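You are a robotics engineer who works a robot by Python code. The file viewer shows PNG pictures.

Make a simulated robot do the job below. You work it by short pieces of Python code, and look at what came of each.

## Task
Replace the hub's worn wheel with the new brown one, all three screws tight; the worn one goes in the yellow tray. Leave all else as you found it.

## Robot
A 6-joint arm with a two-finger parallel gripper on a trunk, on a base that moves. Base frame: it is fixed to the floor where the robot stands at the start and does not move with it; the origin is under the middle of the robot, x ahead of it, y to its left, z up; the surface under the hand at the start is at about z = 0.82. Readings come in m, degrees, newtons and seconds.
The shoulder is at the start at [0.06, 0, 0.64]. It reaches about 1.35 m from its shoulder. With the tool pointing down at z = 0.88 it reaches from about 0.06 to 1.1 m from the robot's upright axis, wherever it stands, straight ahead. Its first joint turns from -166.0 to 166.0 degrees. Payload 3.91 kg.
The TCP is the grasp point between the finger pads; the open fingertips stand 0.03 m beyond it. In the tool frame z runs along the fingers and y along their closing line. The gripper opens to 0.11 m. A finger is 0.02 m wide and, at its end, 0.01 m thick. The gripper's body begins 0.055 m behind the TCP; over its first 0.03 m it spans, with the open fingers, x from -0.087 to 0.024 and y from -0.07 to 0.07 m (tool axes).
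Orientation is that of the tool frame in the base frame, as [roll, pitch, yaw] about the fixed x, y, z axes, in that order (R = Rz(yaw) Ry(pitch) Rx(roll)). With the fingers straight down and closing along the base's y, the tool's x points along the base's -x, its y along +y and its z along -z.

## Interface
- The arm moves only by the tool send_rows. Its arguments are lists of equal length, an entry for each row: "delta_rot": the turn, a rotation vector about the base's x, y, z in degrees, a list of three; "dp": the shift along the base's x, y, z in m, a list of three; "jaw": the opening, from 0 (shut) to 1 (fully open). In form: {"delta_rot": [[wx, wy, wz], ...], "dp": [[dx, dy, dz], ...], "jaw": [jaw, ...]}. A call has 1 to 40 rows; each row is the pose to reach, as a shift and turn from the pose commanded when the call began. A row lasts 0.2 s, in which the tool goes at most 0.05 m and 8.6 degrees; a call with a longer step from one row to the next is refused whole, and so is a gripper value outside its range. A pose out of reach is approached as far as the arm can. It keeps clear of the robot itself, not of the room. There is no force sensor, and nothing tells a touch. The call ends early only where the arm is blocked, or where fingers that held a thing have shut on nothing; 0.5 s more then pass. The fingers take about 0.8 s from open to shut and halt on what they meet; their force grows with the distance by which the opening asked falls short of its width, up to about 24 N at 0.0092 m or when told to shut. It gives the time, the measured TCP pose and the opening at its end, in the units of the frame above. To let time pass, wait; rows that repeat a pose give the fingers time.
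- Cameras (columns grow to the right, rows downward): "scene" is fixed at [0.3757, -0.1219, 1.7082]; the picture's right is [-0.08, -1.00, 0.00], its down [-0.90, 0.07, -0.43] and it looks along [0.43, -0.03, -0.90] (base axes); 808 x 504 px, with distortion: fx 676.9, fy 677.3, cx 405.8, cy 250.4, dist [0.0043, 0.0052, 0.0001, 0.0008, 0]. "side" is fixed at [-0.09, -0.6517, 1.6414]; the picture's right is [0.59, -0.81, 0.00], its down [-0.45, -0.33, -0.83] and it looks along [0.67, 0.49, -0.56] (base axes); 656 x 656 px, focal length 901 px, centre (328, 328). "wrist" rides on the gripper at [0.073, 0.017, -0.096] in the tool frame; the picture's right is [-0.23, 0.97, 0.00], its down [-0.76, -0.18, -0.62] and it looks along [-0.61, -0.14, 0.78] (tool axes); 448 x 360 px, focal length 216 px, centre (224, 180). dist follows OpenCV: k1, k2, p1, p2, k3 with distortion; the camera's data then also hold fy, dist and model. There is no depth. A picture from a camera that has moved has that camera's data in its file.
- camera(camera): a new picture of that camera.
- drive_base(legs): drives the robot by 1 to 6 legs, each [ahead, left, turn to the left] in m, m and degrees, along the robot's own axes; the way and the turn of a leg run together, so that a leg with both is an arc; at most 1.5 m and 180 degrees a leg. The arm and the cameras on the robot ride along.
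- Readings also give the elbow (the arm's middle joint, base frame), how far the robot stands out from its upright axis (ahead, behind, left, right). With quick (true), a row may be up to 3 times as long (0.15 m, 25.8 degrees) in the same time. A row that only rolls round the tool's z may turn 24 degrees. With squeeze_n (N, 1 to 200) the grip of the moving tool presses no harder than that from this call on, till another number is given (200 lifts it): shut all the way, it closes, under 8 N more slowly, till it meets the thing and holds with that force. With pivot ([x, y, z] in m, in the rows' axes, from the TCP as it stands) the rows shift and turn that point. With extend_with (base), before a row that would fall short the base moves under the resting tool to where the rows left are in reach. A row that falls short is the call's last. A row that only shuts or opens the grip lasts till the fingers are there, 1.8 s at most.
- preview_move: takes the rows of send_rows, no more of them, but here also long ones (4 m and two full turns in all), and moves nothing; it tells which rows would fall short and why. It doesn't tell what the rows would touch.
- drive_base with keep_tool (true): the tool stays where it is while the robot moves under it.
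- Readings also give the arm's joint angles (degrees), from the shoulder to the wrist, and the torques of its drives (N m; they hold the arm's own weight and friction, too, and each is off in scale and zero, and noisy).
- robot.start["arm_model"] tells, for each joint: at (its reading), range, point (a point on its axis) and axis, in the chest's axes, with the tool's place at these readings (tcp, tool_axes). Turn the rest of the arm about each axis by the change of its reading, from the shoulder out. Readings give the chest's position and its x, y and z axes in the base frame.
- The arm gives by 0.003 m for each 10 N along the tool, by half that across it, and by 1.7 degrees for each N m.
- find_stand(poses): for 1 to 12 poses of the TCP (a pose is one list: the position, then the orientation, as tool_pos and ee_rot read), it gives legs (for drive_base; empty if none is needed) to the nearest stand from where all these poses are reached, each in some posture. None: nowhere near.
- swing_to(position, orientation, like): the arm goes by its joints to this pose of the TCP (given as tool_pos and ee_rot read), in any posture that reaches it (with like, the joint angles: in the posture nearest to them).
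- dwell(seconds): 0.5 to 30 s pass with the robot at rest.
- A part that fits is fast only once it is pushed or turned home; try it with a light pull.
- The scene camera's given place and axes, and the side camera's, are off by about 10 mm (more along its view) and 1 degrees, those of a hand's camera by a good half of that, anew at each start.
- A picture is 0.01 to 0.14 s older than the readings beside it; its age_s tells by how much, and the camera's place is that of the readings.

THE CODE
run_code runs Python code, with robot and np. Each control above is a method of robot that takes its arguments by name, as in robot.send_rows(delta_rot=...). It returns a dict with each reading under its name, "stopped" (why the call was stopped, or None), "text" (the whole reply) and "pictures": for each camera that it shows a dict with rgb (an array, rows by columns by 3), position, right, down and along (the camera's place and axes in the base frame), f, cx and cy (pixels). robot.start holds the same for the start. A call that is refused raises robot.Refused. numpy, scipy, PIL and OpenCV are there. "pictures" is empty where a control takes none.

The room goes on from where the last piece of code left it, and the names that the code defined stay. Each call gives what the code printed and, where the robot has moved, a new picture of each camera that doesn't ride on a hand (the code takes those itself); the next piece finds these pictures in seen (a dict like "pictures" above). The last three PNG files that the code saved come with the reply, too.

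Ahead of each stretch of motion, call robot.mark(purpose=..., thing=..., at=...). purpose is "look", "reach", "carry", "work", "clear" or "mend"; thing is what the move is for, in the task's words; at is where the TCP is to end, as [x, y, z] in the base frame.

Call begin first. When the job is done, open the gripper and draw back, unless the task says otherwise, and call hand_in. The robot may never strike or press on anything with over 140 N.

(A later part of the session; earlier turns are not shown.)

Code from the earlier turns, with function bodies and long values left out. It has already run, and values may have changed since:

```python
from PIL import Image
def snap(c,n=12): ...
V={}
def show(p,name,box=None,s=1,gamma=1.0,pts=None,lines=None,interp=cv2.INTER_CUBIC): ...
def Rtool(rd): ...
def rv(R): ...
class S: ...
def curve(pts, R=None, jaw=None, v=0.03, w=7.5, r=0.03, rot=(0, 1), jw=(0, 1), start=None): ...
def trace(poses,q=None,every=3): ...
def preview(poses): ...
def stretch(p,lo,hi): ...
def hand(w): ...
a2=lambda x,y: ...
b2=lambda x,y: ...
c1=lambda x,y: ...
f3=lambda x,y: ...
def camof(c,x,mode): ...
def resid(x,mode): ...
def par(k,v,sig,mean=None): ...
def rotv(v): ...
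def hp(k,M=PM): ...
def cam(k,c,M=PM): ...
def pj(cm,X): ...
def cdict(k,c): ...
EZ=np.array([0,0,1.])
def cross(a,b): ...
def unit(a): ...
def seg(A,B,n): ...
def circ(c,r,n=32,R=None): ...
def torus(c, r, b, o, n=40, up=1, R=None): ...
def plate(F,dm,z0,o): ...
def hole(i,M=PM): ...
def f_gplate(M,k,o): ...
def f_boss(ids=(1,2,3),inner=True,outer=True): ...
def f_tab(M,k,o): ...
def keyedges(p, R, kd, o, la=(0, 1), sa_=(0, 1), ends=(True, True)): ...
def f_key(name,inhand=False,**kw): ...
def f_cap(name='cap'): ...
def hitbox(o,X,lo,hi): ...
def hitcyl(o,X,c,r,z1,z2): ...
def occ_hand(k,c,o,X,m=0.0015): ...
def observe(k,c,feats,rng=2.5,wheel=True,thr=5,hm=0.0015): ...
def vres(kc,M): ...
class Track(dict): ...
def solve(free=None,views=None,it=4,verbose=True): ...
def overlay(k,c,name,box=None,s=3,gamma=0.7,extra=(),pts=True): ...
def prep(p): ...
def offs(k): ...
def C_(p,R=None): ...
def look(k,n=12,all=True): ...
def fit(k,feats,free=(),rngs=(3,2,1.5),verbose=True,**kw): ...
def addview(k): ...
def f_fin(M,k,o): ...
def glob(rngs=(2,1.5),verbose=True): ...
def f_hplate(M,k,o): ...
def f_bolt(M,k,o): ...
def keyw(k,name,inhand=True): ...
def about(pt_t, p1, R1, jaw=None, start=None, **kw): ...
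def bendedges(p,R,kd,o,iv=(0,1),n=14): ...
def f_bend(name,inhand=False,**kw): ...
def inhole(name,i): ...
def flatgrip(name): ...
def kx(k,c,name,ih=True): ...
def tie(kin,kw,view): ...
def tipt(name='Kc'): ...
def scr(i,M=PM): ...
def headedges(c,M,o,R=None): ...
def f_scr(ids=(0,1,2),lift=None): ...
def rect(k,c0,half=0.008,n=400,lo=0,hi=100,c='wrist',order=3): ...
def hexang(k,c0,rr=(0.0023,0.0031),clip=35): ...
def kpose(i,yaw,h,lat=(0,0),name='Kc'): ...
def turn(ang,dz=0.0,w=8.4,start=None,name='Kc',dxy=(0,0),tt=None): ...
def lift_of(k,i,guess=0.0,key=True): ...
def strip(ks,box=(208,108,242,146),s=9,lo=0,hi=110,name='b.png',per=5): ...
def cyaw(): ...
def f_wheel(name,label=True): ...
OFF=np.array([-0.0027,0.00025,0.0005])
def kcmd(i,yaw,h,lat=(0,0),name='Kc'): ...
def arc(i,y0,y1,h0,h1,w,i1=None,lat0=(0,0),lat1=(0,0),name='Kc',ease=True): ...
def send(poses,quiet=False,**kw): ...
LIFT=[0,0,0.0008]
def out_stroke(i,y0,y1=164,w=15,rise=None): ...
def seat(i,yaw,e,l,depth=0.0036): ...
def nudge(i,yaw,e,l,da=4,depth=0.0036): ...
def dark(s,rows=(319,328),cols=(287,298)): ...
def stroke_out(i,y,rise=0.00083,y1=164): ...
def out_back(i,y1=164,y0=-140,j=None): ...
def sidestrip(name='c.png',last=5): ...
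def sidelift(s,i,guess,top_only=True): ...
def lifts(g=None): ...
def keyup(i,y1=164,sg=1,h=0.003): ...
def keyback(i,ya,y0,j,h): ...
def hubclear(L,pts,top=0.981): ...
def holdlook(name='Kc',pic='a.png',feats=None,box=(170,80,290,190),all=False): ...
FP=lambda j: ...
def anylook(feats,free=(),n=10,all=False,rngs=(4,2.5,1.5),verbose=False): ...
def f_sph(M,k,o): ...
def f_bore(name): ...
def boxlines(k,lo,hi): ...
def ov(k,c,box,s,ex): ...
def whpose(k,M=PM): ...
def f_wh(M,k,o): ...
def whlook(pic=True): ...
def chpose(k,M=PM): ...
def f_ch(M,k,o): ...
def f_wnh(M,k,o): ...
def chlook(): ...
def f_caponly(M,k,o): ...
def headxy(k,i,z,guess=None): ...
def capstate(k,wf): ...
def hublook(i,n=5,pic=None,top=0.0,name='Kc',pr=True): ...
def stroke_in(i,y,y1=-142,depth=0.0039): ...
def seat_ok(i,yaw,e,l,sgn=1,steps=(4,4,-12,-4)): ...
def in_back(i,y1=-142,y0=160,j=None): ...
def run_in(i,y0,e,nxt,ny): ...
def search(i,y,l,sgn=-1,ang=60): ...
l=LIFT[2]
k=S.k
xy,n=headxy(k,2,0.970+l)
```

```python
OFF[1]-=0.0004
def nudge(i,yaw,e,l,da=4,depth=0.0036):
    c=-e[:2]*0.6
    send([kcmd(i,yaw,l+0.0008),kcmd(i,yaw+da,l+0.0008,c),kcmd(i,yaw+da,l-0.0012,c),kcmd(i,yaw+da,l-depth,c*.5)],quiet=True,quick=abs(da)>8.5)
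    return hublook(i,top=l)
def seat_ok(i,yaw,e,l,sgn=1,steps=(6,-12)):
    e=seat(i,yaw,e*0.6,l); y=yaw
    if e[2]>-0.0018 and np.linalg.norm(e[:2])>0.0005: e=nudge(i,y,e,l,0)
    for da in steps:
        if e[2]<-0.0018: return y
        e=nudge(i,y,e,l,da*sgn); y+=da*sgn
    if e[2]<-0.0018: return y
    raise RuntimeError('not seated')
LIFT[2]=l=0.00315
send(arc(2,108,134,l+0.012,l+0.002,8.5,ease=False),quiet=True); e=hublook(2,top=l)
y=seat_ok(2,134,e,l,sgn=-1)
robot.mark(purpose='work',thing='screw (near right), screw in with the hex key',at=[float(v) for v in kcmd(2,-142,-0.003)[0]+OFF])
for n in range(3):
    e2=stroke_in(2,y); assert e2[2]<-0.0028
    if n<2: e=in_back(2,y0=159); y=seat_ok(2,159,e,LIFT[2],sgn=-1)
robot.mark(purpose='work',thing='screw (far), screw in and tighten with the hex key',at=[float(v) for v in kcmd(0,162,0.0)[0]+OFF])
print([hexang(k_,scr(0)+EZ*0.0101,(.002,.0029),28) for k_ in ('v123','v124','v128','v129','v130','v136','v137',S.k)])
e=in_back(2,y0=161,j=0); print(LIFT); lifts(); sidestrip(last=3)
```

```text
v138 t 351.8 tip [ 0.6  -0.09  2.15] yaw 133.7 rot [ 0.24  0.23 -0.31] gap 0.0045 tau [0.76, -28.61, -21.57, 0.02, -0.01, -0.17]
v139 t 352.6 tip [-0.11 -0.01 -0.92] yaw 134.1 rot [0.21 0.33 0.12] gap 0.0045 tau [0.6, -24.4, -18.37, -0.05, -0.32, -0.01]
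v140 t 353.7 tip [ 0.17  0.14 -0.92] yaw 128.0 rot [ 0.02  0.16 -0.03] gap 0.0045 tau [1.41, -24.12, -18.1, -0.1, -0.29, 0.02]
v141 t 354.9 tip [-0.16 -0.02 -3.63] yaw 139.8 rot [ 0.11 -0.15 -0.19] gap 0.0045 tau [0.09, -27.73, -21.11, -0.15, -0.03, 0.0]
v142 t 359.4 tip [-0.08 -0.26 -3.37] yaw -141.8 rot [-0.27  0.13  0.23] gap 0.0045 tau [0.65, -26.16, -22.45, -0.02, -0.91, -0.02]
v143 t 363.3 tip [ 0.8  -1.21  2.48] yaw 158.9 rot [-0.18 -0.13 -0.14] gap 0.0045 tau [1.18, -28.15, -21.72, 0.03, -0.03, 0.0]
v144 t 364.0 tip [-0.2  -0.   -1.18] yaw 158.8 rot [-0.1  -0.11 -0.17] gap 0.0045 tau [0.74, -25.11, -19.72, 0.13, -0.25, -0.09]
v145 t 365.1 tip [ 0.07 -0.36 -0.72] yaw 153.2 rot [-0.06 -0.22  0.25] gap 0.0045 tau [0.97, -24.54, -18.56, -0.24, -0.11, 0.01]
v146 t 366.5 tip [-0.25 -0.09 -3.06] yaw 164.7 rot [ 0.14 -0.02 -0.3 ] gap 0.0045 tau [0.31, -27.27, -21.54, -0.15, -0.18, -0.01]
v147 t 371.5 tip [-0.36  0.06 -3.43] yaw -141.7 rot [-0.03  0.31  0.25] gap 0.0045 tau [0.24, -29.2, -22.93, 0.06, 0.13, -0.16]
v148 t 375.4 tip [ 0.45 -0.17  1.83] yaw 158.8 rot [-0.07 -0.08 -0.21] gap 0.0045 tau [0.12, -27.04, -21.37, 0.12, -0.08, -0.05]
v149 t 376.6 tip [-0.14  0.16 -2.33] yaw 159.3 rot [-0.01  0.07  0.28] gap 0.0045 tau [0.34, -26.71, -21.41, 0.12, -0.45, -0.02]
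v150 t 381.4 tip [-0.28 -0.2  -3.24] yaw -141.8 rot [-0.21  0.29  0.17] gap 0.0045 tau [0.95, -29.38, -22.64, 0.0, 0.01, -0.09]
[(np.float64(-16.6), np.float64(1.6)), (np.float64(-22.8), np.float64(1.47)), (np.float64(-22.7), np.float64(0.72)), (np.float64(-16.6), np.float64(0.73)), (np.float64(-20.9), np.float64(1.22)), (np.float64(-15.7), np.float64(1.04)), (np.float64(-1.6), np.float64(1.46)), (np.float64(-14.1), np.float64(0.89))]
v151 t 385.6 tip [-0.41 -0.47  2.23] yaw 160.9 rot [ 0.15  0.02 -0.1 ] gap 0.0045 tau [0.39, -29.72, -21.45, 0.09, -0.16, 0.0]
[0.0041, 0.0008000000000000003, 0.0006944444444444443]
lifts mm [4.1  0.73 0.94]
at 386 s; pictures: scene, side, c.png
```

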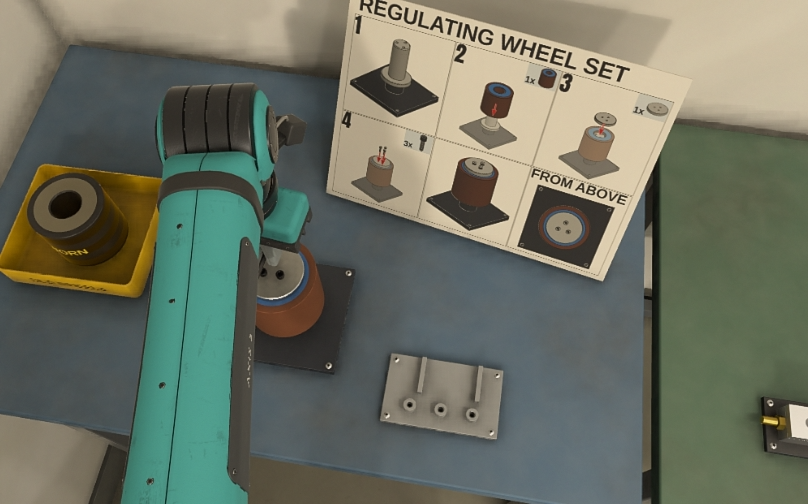

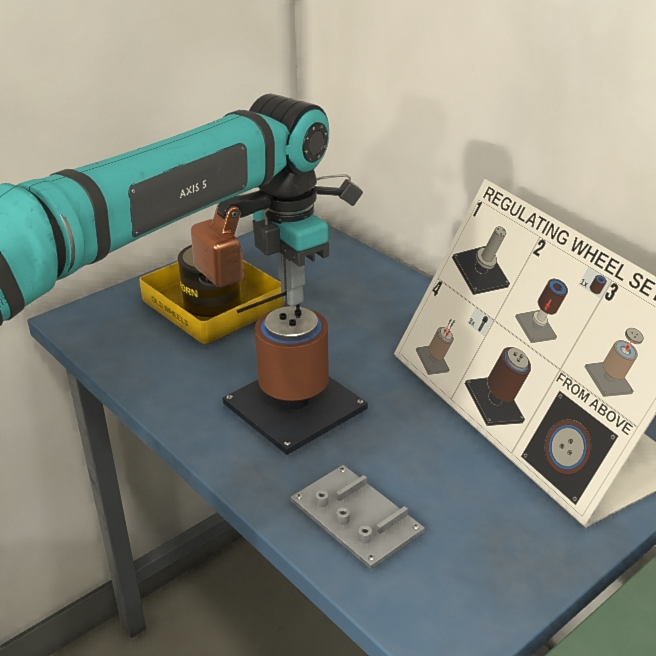

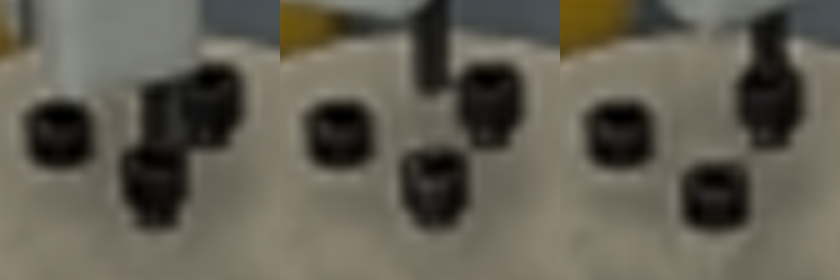

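```python
for n in range(4):
    y=seat_ok(0,161,e,LIFT[0],steps=(5,-11)); e2=stroke_in(0,y,depth=0.0043 if n==0 else 0.0039); assert e2[2]<-0.0028 and S.rd['finger_gap']<0.005
    e=in_back(0,y0=161)
print(LIFT); lifts(); sidestrip(last=3)
ksl=['v%d'%n for n in range(151,S.n+1)]
for i in (1,2): print(i,[tuple(map(float,hexang(k_,scr(i)+EZ*0.0068,(.002,.0029),28))) for k_ in (['v%d'%n for n in (129,142,147,150)] if i==1 else [])+ksl if not occ_hand(k_,'wrist',cam(k_,'wrist')[0],circ(scr(i)+EZ*0.0068,0.003,8),0.0).any()])
```

```text
v152 t 386.4 tip [-0.26  0.04 -2.69] yaw 160.7 rot [ 0.06 -0.07 -0.25] gap 0.0045 tau [-0.57, -29.34, -20.87, 0.5, 0.22, -0.01]
v153 t 391.4 tip [-0.08 -0.51 -3.6 ] yaw -142.2 rot [ 0.11  0.12 -0.19] gap 0.0045 tau [0.77, -26.77, -20.64, -0.37, -0.34, -0.05]
v154 t 395.5 tip [ 0.89 -0.49  1.72] yaw 161.1 rot [ 0.05 -0.17  0.07] gap 0.0045 tau [0.47, -29.24, -21.06, 0.15, -0.05, -0.05]
v155 t 396.4 tip [-0.29 -0.15 -3.29] yaw 161.0 rot [ 0.16 -0.15 -0.01] gap 0.0045 tau [1.09, -29.28, -21.81, 0.15, -0.14, -0.04]
v156 t 401.3 tip [-0.15 -0.44 -3.29] yaw -141.6 rot [-0.18 -0.07  0.42] gap 0.0045 tau [1.12, -28.53, -21.4, -0.03, 0.05, -0.07]
v157 t 405.4 tip [-0.14  0.42  1.76] yaw 160.8 rot [-0.2  -0.13 -0.15] gap 0.0045 tau [0.2, -30.3, -21.25, 0.03, -0.09, -0.01]
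v158 t 406.3 tip [ 0.08  0.24 -0.75] yaw 160.7 rot [-0.28 -0.05 -0.3 ] gap 0.0045 tau [0.55, -24.65, -19.15, 0.25, -0.63, -0.1]
v159 t 407.6 tip [-0.24 -0.03 -2.78] yaw 166.1 rot [0.13 0.46 0.06] gap 0.0045 tau [0.75, -27.64, -22.0, 0.15, -0.73, -0.12]
v160 t 412.6 tip [-0.22 -0.41 -3.44] yaw -141.6 rot [-0.05  0.29  0.37] gap 0.0045 tau [1.34, -30.99, -23.05, -0.24, -0.4, -0.05]
v161 t 416.7 tip [-0.19 -0.29  2.63] yaw 161.1 rot [ 0.3  -0.05  0.1 ] gap 0.0045 tau [0.53, -29.41, -21.59, -0.04, 0.05, -0.02]
v162 t 417.6 tip [ 0.05 -0.22 -0.89] yaw 161.0 rot [ 0.26 -0.08 -0.04] gap 0.0045 tau [1.1, -24.87, -18.77, -0.09, -0.72, -0.07]
v163 t 418.6 tip [-0.36 -0.02 -2.49] yaw 165.7 rot [ 0.13 -0.17 -0.33] gap 0.0045 tau [-0.79, -28.8, -20.86, 0.48, -0.25, -0.05]
v164 t 423.5 tip [-0.13 -0.58 -3.46] yaw -141.8 rot [0.07 0.32 0.22] gap 0.0045 tau [1.3, -29.55, -21.39, -0.27, -0.71, -0.07]
v165 t 427.6 tip [-0.04 -1.02  2.54] yaw 161.1 rot [-0.16 -0.    0.11] gap 0.0045 tau [0.63, -30.05, -21.31, 0.03, 0.03, 0.0]
[0.0007277777777777778, 0.0008000000000000003, 0.0006944444444444443]
lifts mm [0.43 0.74 0.91]
1 [(-19.4, 1.76), (-20.8, 1.66), (-18.7, 1.43), (-18.2, 1.84), (-14.1, 1.43), (-18.7, 1.24), (-23.5, 1.1), (-2.7, 2.11)]
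2 []
at 428 s; pictures: scene, side, c.png
```

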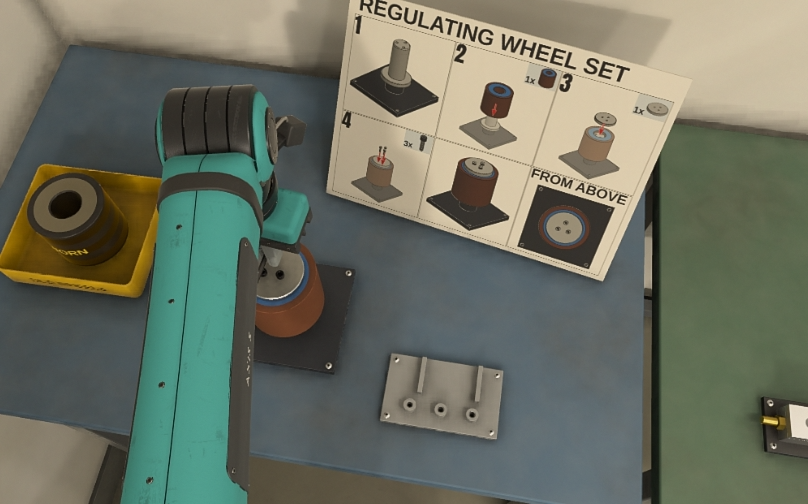

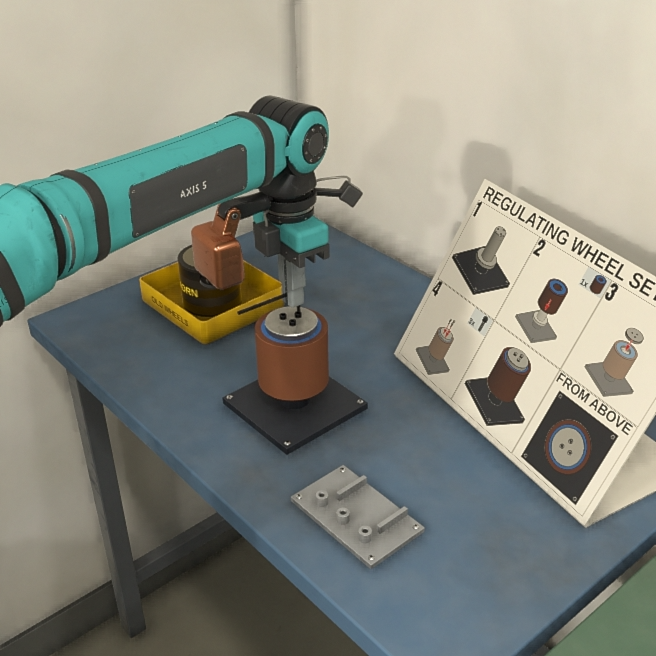

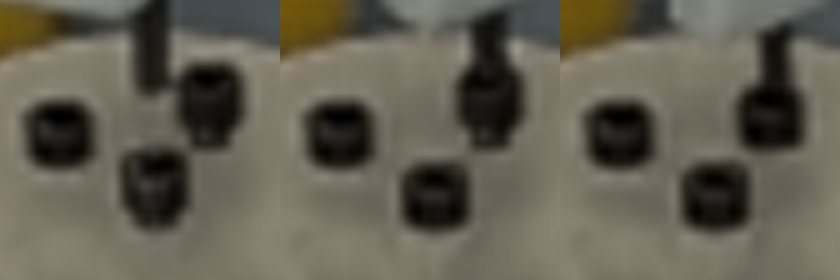

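```python
def t7(): return S.rd['joint torques'][6]+0.05
def yerr(): return rv(Rtool(S.rd)@S.R.T)[2]
def step(i,y,da,depth=0.0039):
    l=LIFT[i]; l2=max(0,l-da/360*0.001); send(arc(i,y,y-da,l-depth,l2-depth,8.4,ease=False),quiet=True); LIFT[i]=l2
    t=S.rd['joint torques']; print('yaw',y-da,'t7',round(t7(),2),'lag',round(yerr(),2),'gap',S.rd['finger_gap'],'dz',round((S.rd['tool_pos'][2]-S.p[2])*1000,1),[t[j] for j in (0,1,3,4,5)]); return y-da
y=seat_ok(0,164,e,LIFT[0],steps=(-5,8))
y=step(0,y,y+10)
while y>-150 and t7()<0.25 and S.rd['finger_gap']<0.005 and yerr()<0.7:
    y=step(0,y,12)
hublook(0,pic='a.png')
```

```text
v166 t 428.6 tip [-0.29 -0.16 -2.27] yaw 163.8 rot [-0.08  0.22 -0.24] gap 0.0045 tau [0.14, -29.1, -21.59, 0.03, -0.33, -0.05]
yaw -10 t7 0.0 lag -0.1 gap 0.0045 dz 1.0 [1.14, -31.77, -19.75, -0.5, 0.5]
yaw -22 t7 -0.06 lag -0.1 gap 0.0045 dz -0.1 [0.89, -30.84, -21.82, -0.08, -0.41]
yaw -34 t7 0.0 lag 0.1 gap 0.0045 dz 0.8 [0.75, -33.46, -21.9, -0.21, 0.22]
yaw -46 t7 -0.06 lag -0.1 gap 0.0045 dz 2.5 [-0.31, -30.77, -21.72, 0.09, -0.4]
yaw -58 t7 -0.03 lag 0.2 gap 0.0045 dz 0.9 [0.87, -30.38, -22.1, -0.32, -0.82]
yaw -70 t7 0.07 lag -0.1 gap 0.0045 dz 0.6 [-0.34, -28.96, -22.32, 0.15, -0.9]
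yaw -82 t7 -0.04 lag 0.0 gap 0.0045 dz 0.5 [-0.04, -28.07, -19.56, 0.24, -0.11]
yaw -94 t7 0.16 lag 0.5 gap 0.0045 dz 0.1 [0.46, -30.1, -20.95, 0.06, 0.02]
yaw -106 t7 0.3 lag 0.6 gap 0.0046 dz 0.4 [0.56, -31.9, -19.69, 0.02, 0.85]
v167 t 440.2 tip [-0.29 -0.36 -3.44] yaw -105.4 rot [-0.27  0.22  0.61] gap 0.0046 tau [0.56, -31.9, -19.69, 0.02, 0.85, 0.25]
at 440 s; pictures: scene, side, a.png
```

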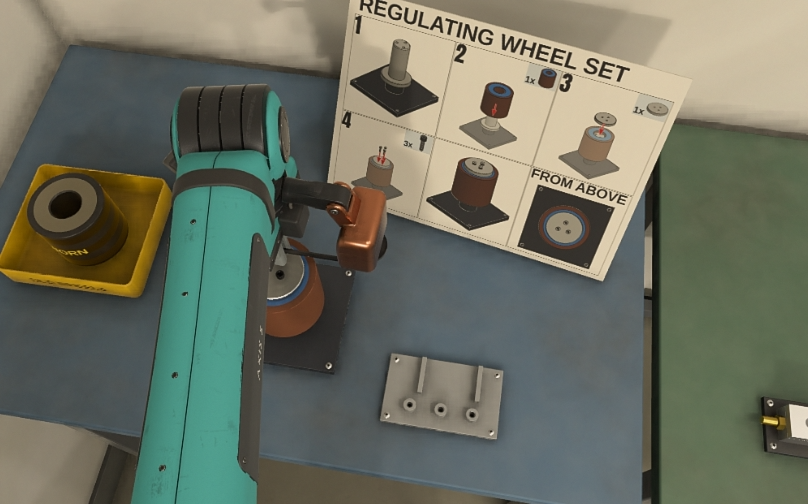

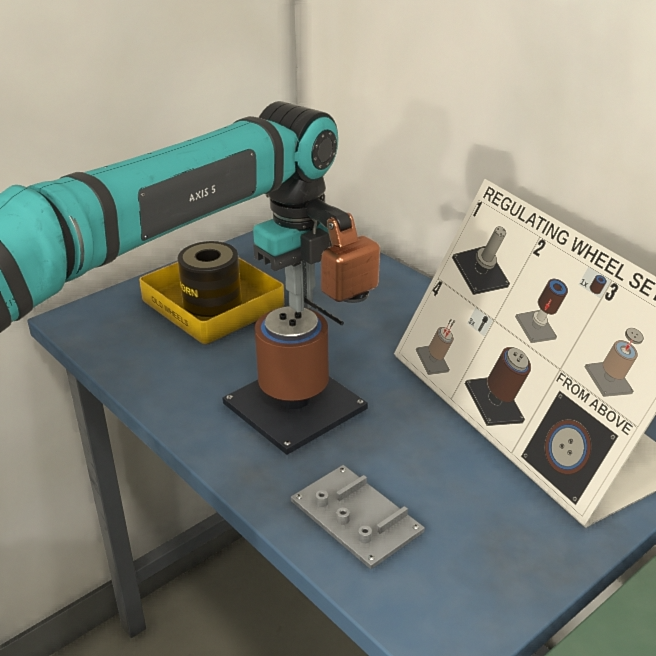

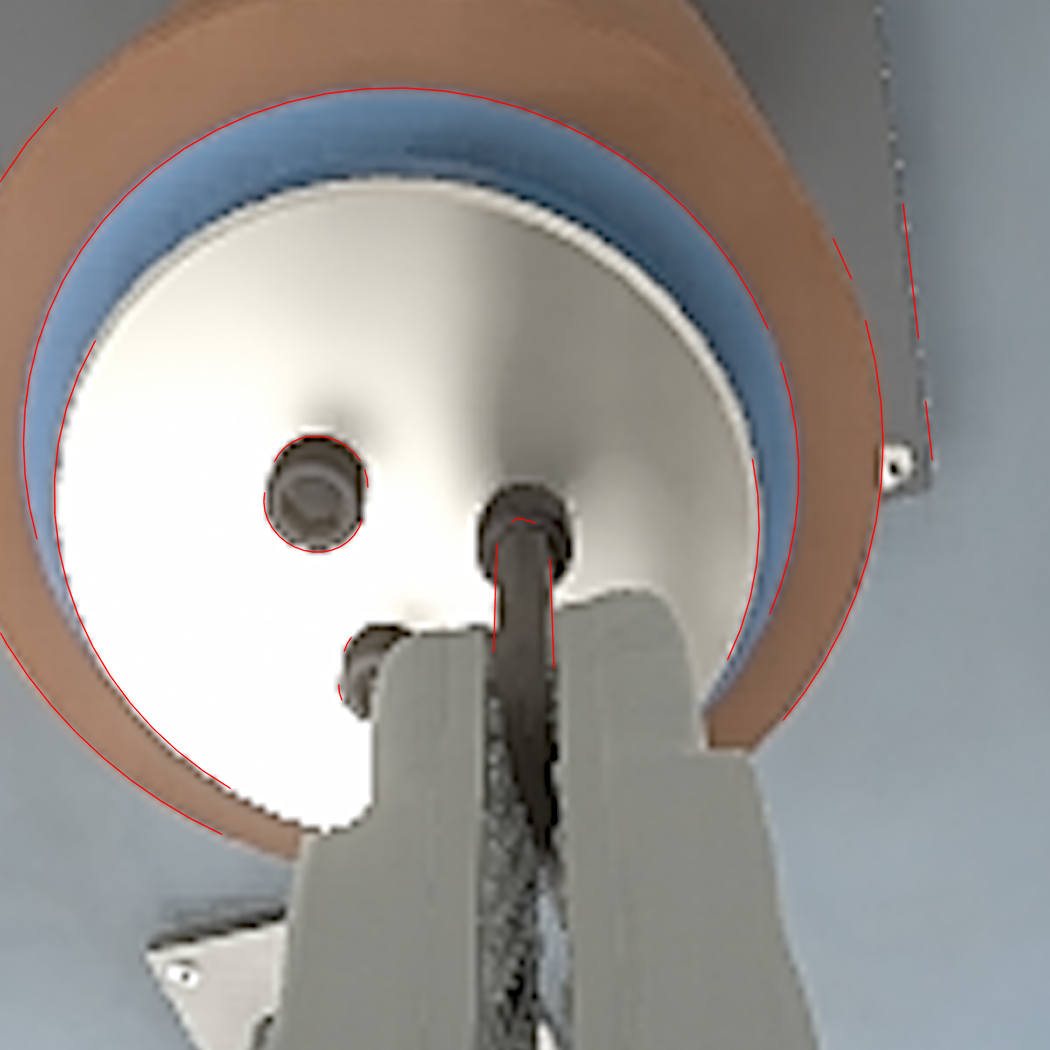

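```python
for n in range(2):
    y=step(0,y,4)
    if t7()>0.45 or S.rd['finger_gap']>0.005: break
hublook(0); strip(['v166','v167',S.k],s=12,per=3)
```

```text
yaw -110 t7 0.34 lag 0.7 gap 0.0046 dz 0.4 [0.41, -30.49, -21.17, -0.17, 0.34]
yaw -114 t7 0.29 lag 0.4 gap 0.0047 dz 0.6 [1.17, -29.29, -21.26, -0.07, -0.14]
v168 t 441.6 tip [-0.3  -0.51 -3.39] yaw -113.6 rot [-0.07  0.3   0.43] gap 0.0047 tau [1.17, -29.29, -21.26, -0.07, -0.14, 0.24]
at 442 s; pictures: scene, side, b.png
```

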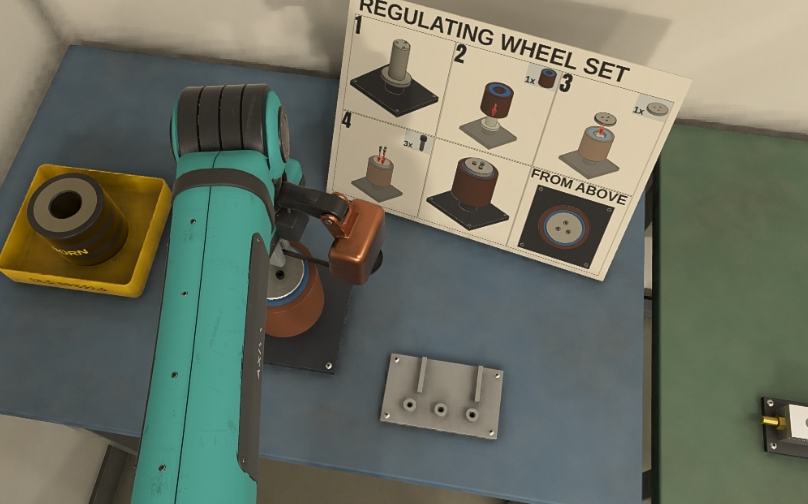

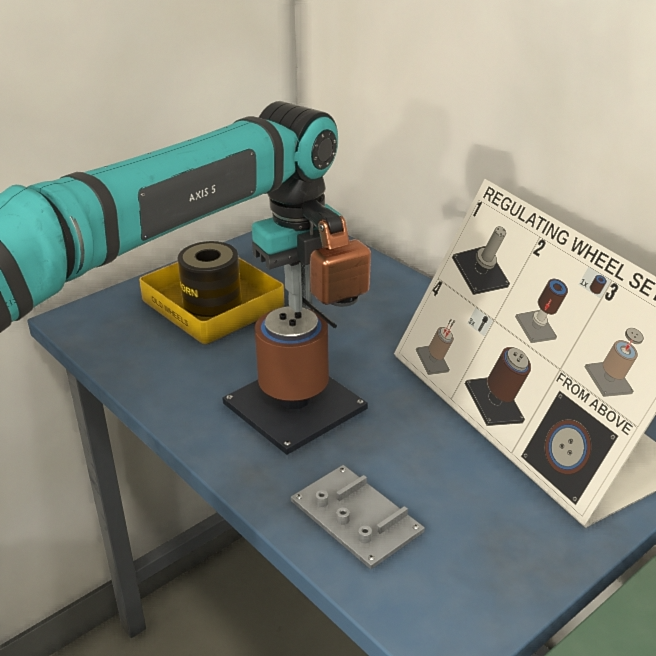

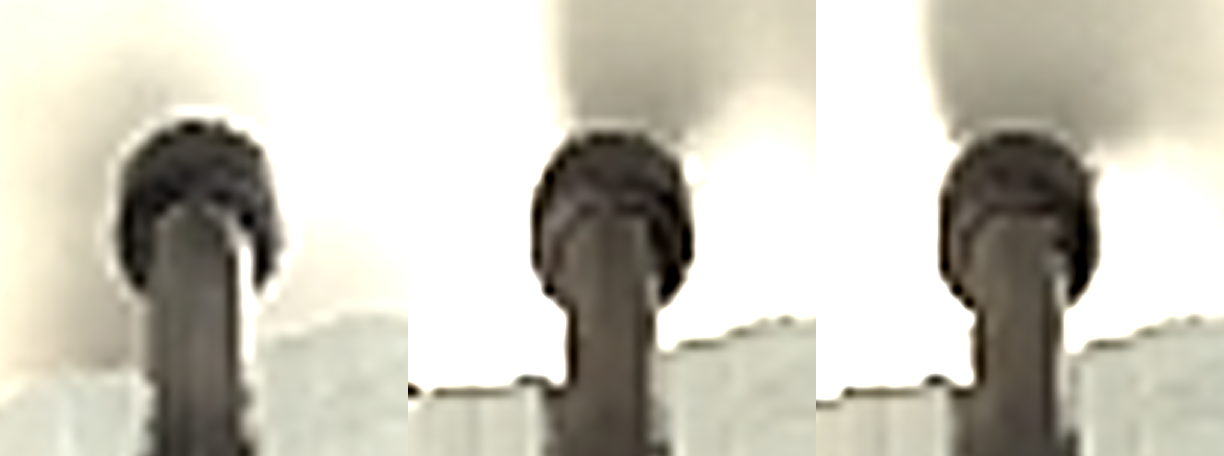

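```python
k=S.k; V[k]['wrist']['img']=snap('wrist',50)['img']; V[k]['wrist'].pop('sm',None)
def hexl(c,a,r=0.0031): t=np.radians(a+np.arange(7)*60); return c+r*np.stack([np.cos(t),np.sin(t),0*t],1)
ims=[]
for kk,i,l,angs in (('v17',2,0,(-117,)),('v48',1,0,(-117,)),('v167',0,0,(-77,)),(k,0,0,(-77,)),(k,0,0,(-108,))):
    a=show(stretch(V[kk]['wrist'],15,65),None,(215,120,235,140),14)
    b=show(stretch(V[kk]['wrist'],15,65),None,(215,120,235,140),14,lines=[pj(cam(kk,'wrist'),hexl(scr(i)+EZ*(0.0057+l),x)) for x in angs]); ims.append(np.vstack([a,b]))
Image.fromarray(np.hstack(ims)).save('a.png')
```

```text
at 442 s; pictures: a.png
```

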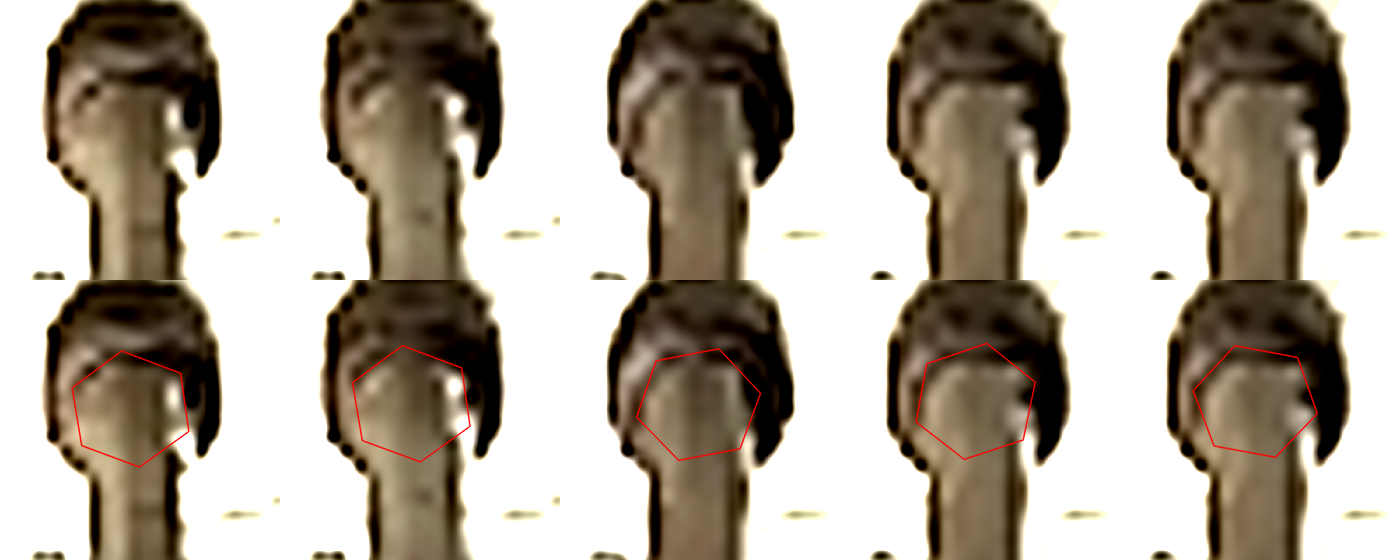

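```python
def ease_out(i,y,first=5,maxn=9):
    for n in range(maxn):
        y+=first if n==0 else 4; send([kcmd(i,y,-0.002 if n==0 else -0.0003),kcmd(i,y,-0.0003)] if n==0 else [kcmd(i,y,-0.0003)],quiet=True); e=hublook(i)
        if e[2]>-0.0016: return y
    raise RuntimeError('key stuck')
y=ease_out(0,y)
```

```text
v169 t 442.6 tip [ 0.17 -0.24 -0.64] yaw -109.2 rot [-0.03 -0.07 -0.21] gap 0.0047 tau [0.72, -30.22, -21.54, -0.04, -0.17, 0.0]
at 443 s; pictures: scene, side
```

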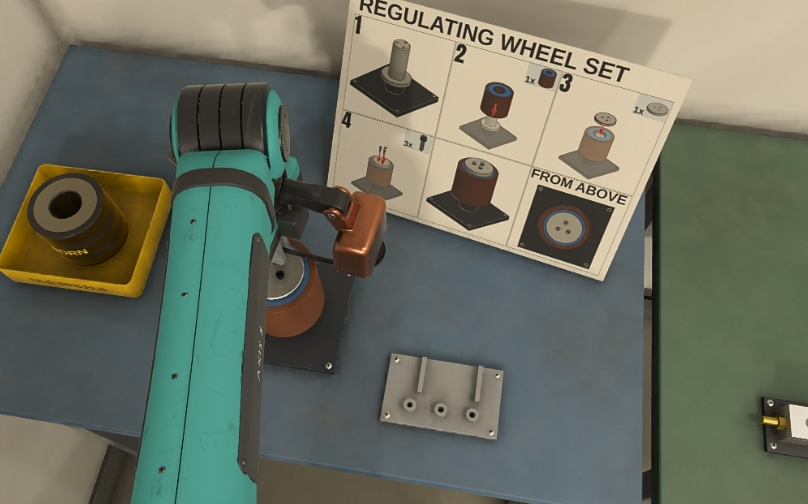

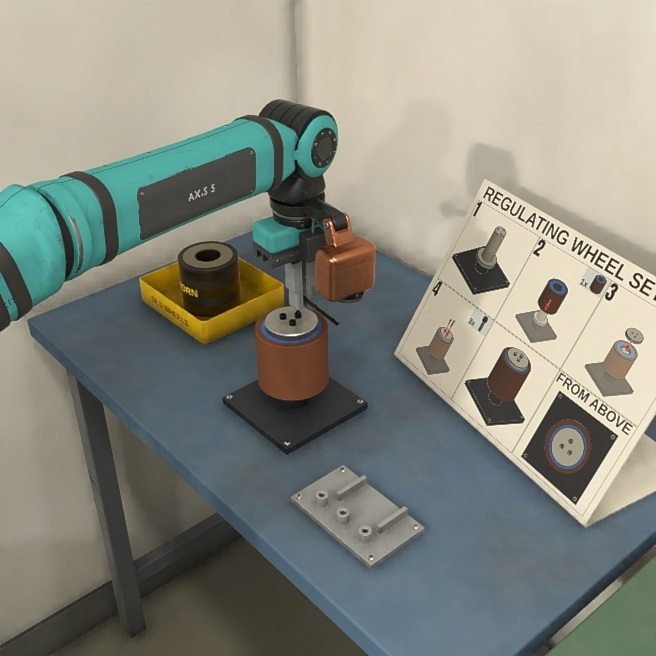

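```python
robot.mark(purpose='work',thing='screw (left), tighten with the hex key',at=[float(v) for v in kcmd(1,164,-0.003)[0]+OFF])
def goto_next(i,y,j,y0):
    L=[kcmd(i,y,0.0045)]+arc(i,y,y0,0.0045,0.004,23,j)+[kcmd(j,y0,LIFT[j]+0.002)]
    send(L,quick=True,quiet=True); return hublook(j,n=20,top=LIFT[j])
e=goto_next(0,y,1,162); lifts(); k=S.k
print(hexang(k,scr(0)+EZ*0.0058),hexang(k,scr(0)+EZ*0.0058,(.002,.0029),28),hexang(k,scr(2)+EZ*0.0066,(.002,.0029),28))
Image.fromarray(np.hstack([rect(k,scr(i)+EZ*(0.0058+LIFT[i]),hi=80) for i in range(3)])).save('b.png')
```

```text
v170 t 445.9 tip [ 0.22 -0.22  2.66] yaw 161.9 rot [ 0.16 -0.17 -0.06] gap 0.0047 tau [0.0, -27.8, -21.58, 0.11, 0.03, -0.07]
lifts mm [0.02 0.65 0.83]
(np.float64(17.9), np.float64(0.86)) (np.float64(18.0), np.float64(1.3)) (np.float64(-19.3), np.float64(1.33))
at 446 s; pictures: scene, side, b.png
```

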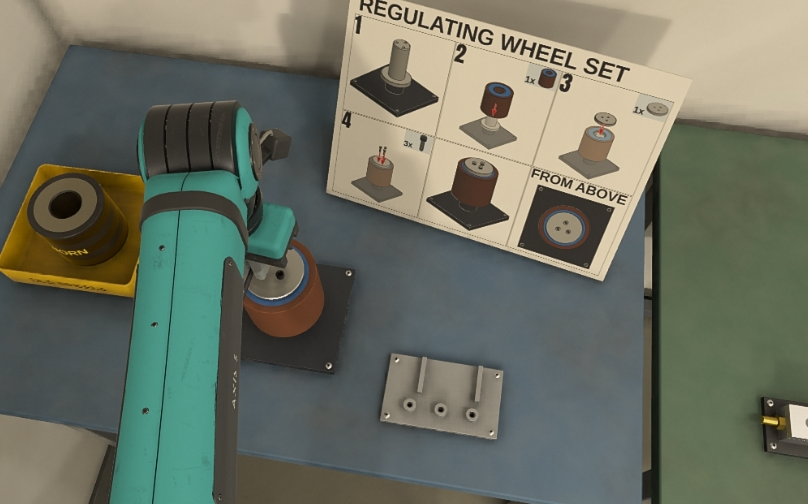

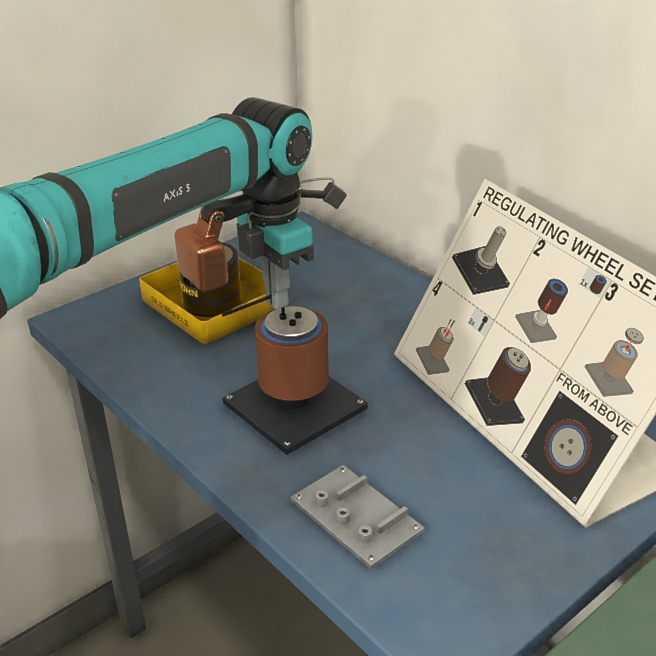

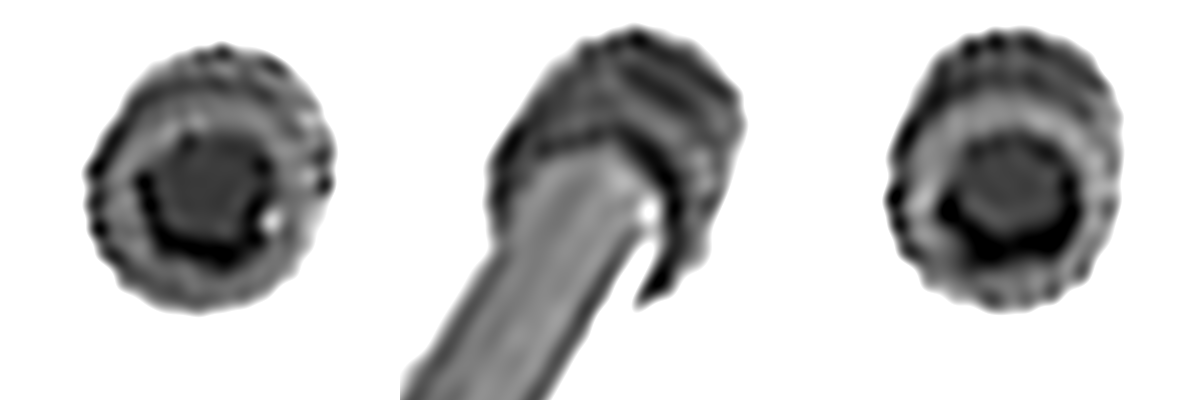

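```python
y=seat_ok(1,162,e,LIFT[1],steps=(4,-10))
y=step(1,y,y+58)
while y>-150 and t7()<0.2 and S.rd['finger_gap']<0.005:
    y=step(1,y,16)
for n in range(4):
    if t7()>0.47 or S.rd['finger_gap']>0.005 or y<-160: break
    y=step(1,y,6)
hublook(1); strip([S.k],s=15,per=1)
```

```text
v171 t 446.6 tip [ 0.4  -0.17 -0.73] yaw 161.9 rot [ 0.05 -0.1  -0.15] gap 0.0047 tau [0.37, -25.94, -20.4, -0.01, -0.36, 0.01]
v172 t 447.8 tip [-0.04 -0.01 -2.29] yaw 166.1 rot [0.09 0.16 0.06] gap 0.0047 tau [1.32, -26.67, -21.29, -0.03, -0.4, -0.06]
yaw -58 t7 -0.05 lag 0.3 gap 0.0047 dz 0.8 [0.03, -29.37, -20.88, -0.18, -0.21]
yaw -74 t7 0.1 lag 0.1 gap 0.0047 dz 1.8 [-0.18, -30.25, -22.76, -0.12, -0.35]
yaw -90 t7 0.03 lag -0.0 gap 0.0047 dz 1.0 [-0.07, -28.27, -21.71, -0.09, -0.52]
yaw -106 t7 0.18 lag 0.8 gap 0.0047 dz 0.4 [1.09, -27.09, -21.55, 0.09, -0.35]
yaw -122 t7 0.29 lag 0.8 gap 0.0047 dz 2.7 [-0.59, -26.14, -20.35, 0.36, -0.19]
yaw -128 t7 0.38 lag 0.7 gap 0.0048 dz 1.4 [-0.69, -27.5, -19.6, 0.75, 0.07]
yaw -134 t7 0.42 lag 0.9 gap 0.0053 dz 1.4 [-1.2, -27.21, -20.12, 0.77, 0.33]
v173 t 458.2 tip [ 0.04 -0.19 -2.44] yaw -133.1 rot [-0.25  0.42  0.92] gap 0.0053 tau [-1.2, -27.21, -20.12, 0.77, 0.33, 0.37]
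at 458 s; pictures: scene, side, b.png
```

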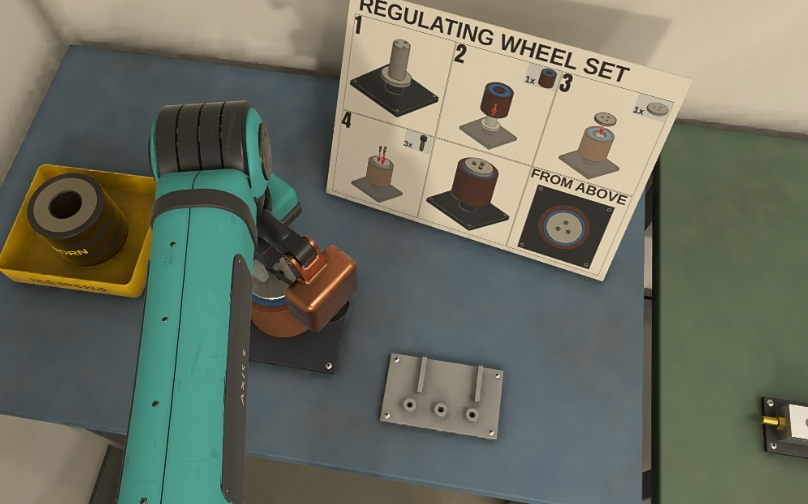

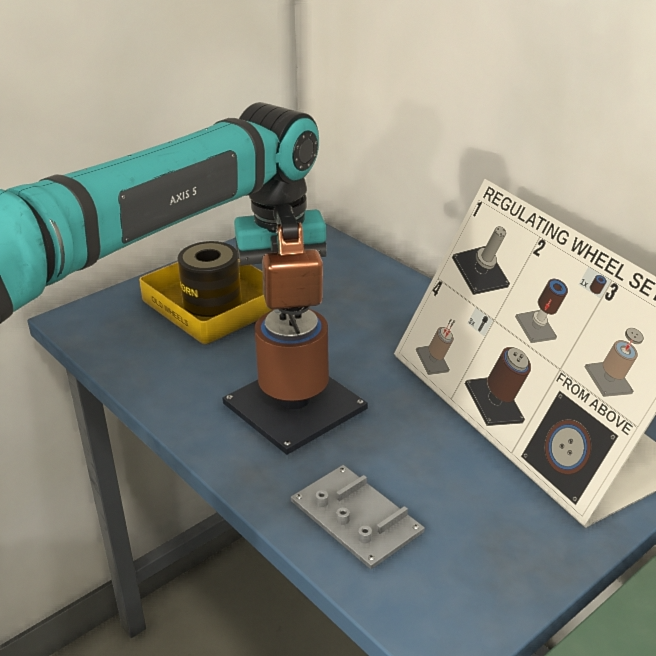

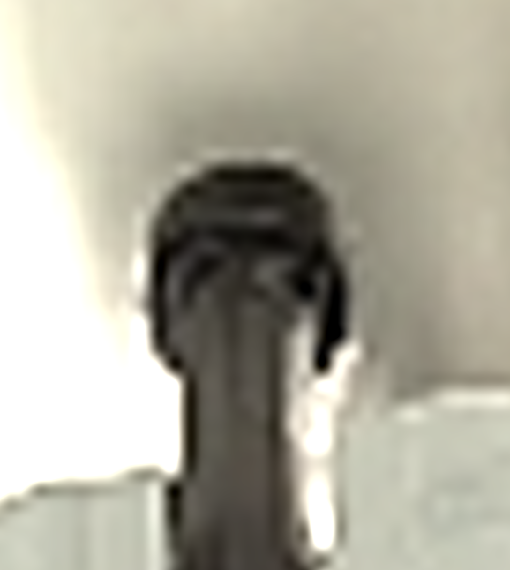

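```python
def back(i,y,da):
    send(arc(i,y,y+da,-0.0039,-0.0039,4,ease=False),quiet=True); t=S.rd['joint torques']; print('yaw',y+da,'t7',round(t7(),2),'lag',round(yerr(),2),'gap',S.rd['finger_gap'],[t[j] for j in (0,1,3,4,5)]); return y+da
y=back(1,y,6); hublook(1)
for n in range(3):
    y=back(1,y,6 if n==0 else 4)
    if t7()<-0.12: break
hublook(1); strip([S.k],s=15,per=1)
```

```text
yaw -128 t7 0.04 lag -0.1 gap 0.0045 [-0.07, -25.55, -20.16, 0.11, -0.66]
v174 t 458.9 tip [-0.06  0.07 -2.52] yaw -128.2 rot [-0.03  0.19 -0.19] gap 0.0045 tau [-0.07, -25.55, -20.16, 0.11, -0.66, -0.01]
yaw -122 t7 0.0 lag -0.0 gap 0.0045 [-0.72, -29.42, -20.87, 0.08, 0.1]
yaw -118 t7 -0.02 lag -0.1 gap 0.0045 [1.55, -27.53, -21.29, -0.52, -0.46]
yaw -114 t7 0.02 lag -0.1 gap 0.0045 [0.03, -26.11, -22.12, -0.18, -0.6]
v175 t 461.0 tip [ 0.04  0.04 -3.48] yaw -114.1 rot [-0.19  0.18 -0.14] gap 0.0045 tau [0.03, -26.11, -22.12, -0.18, -0.6, -0.03]
at 461 s; pictures: scene, side, b.png
```

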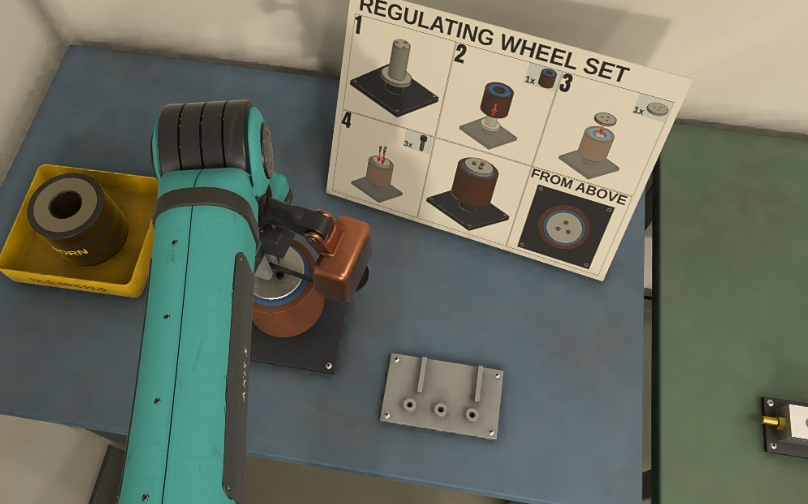

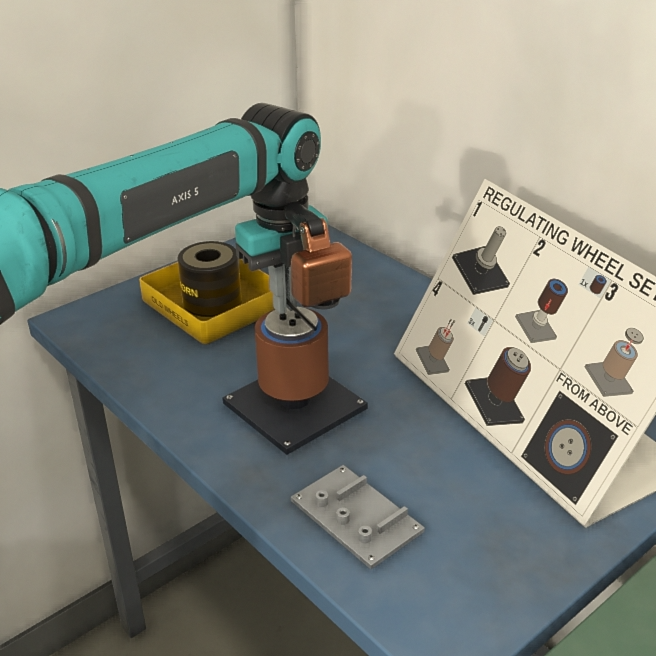

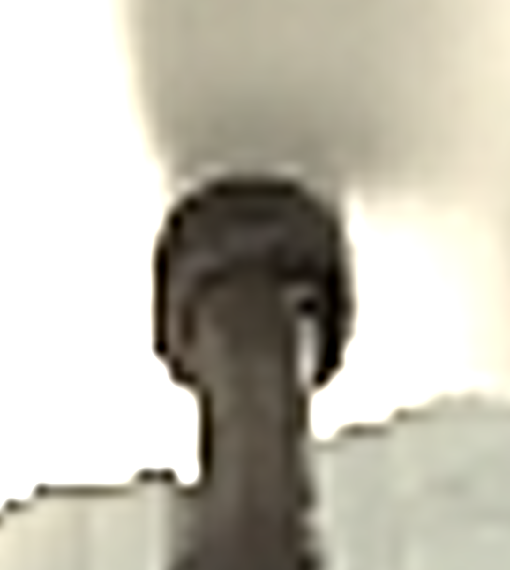

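```python
for n in range(2):
    y=back(1,y,6)
    if t7()<-0.12: break
```

```text
yaw -108 t7 -0.31 lag -0.6 gap 0.0046 [2.58, -27.03, -21.68, -0.76, -0.93]
at 462 s; pictures: scene, side
```

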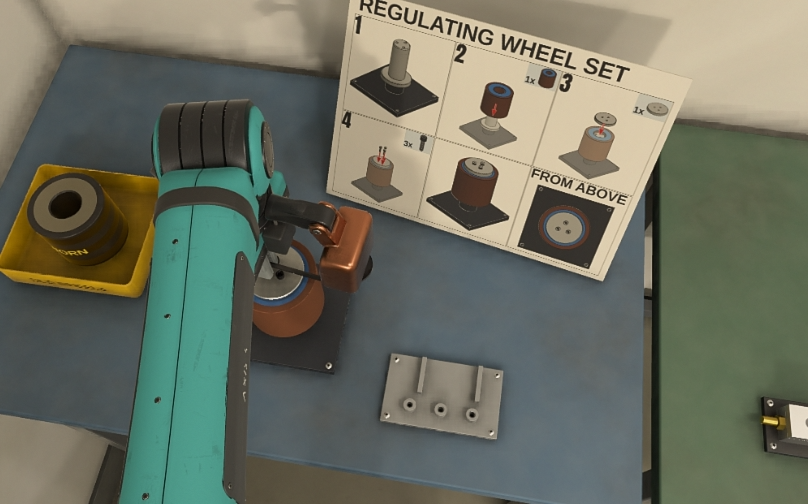

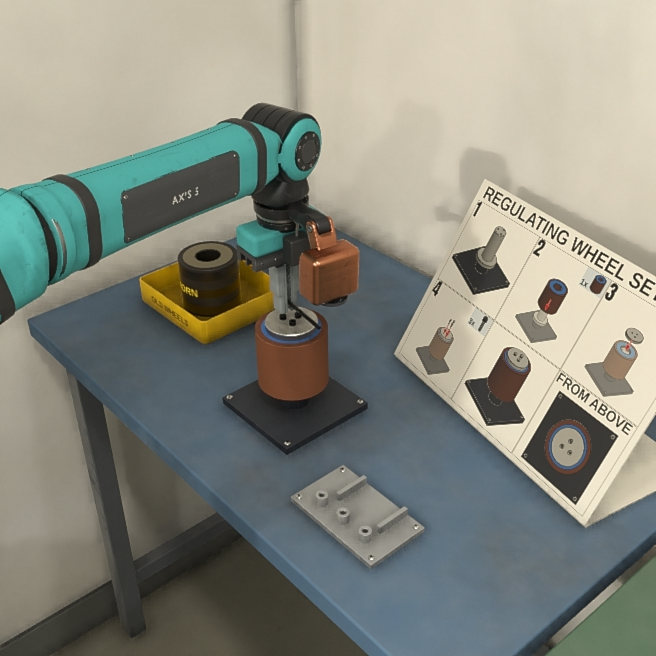

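```python
print(S.p, cyaw(), S.jaw, y, LIFT, OFF)
print(S.rd['text'][:1500])
```

```text
[0.6967 0.0038 1.0195] -108.0 0.0 -108 [0, 0, 0.0006944444444444443] [-0.0027 -0.0004  0.0005]
clock: 461.7
tool_pos: [0.6948, 0.0047, 1.0209]
ee_rot: [-179.9, 0.1, 71.4]
finger_gap: 0.0046
joint angles: [-0.3, 3.5, 0.0, 91.5, -0.1, 85.1, 108.9]
joint torques: [2.58, -27.03, -0.31, -21.68, -0.76, -0.93, -0.36]
elbow: [0.1421, 0.0027, 1.2298]
joints allow a turn about the tool's z of: [60.0, -280.0]
robot x, y, heading: [0.0017, 0.0015, 0.2]
stands out: [0.758, 0.305, 0.305, 0.305]
chest position: [0.0611, 0.0, 0.6399]
chest axes: [[1.0, 0.0001, -0.0029], [-0.0001, 1.0, -0.0003], [0.0029, 0.0003, 1.0]]
at 462 s; pictures: none, as the robot has not moved
```

```python
robot.mark(purpose='work',thing='screw (left)',at=list(map(float,kcmd(1,-137,-0.0039)[0])))
y=step(1,y,26)
y=step(1,y,4)
```

```text
yaw -134 t7 0.42 lag 1.0 gap 0.0053 dz 0.6 [0.54, -30.91, -22.35, -0.16, 0.04]
yaw -138 t7 0.49 lag 1.3 gap 0.0063 dz 0.6 [2.89, -30.41, -23.56, -0.56, -0.05]
at 464 s; pictures: scene, side
```

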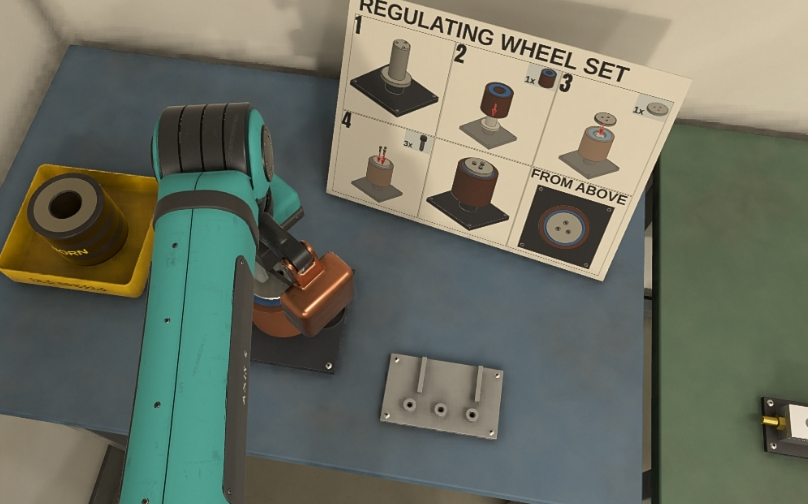

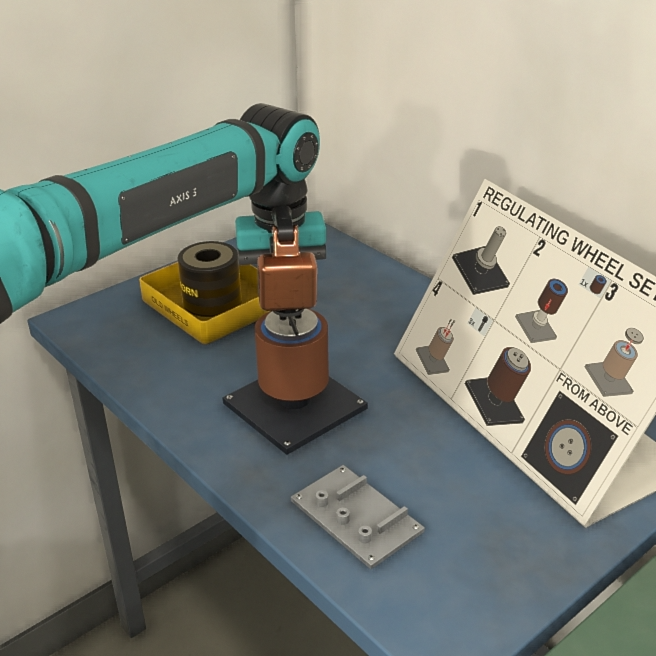

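```python
y=ease_out(1,y,first=12)
print(y)
robot.mark(purpose='work',thing='screw (near right)',at=list(map(float,kcmd(2,165,LIFT[2]-0.0039)[0])))
e=goto_next(1,y,2,165)
```

```text
Traceback (most recent call last):
  File "code89", line 1, in <module>
    y=ease_out(1,y,first=12)
  File "code82", line 4, in ease_out
    y+=first if n==0 else 4; send([kcmd(i,y,-0.002 if n==0 else -0.0003),kcmd(i,y,-0.0003)] if n==0 else [kcmd(i,y,-0.0003)],quiet=True); e=hublook(i)
                             ~~~~^^^^^^^^^^^^^^^^^^^^^^^^^^^^^^^^^^^^^^^^^^^^^^^^^^^^^^^^^^^^^^^^^^^^^^^^^^^^^^^^^^^^^^^^^^^^^^^^^^^^^^^
  File "code37", line 14, in send
    r=robot.send_rows(dp=[list(map(float,p-S.p)) for p,R,j in ch],delta_rot=[list(map(float,rv(R@S.R.T))) for p,R,j in ch],jaw=[float(np.clip(j,0,1)) for p,R,j in ch],**kw)
Refused: row 1 steps farther than a row can; nothing moved
at 464 s; pictures: scene, side
```

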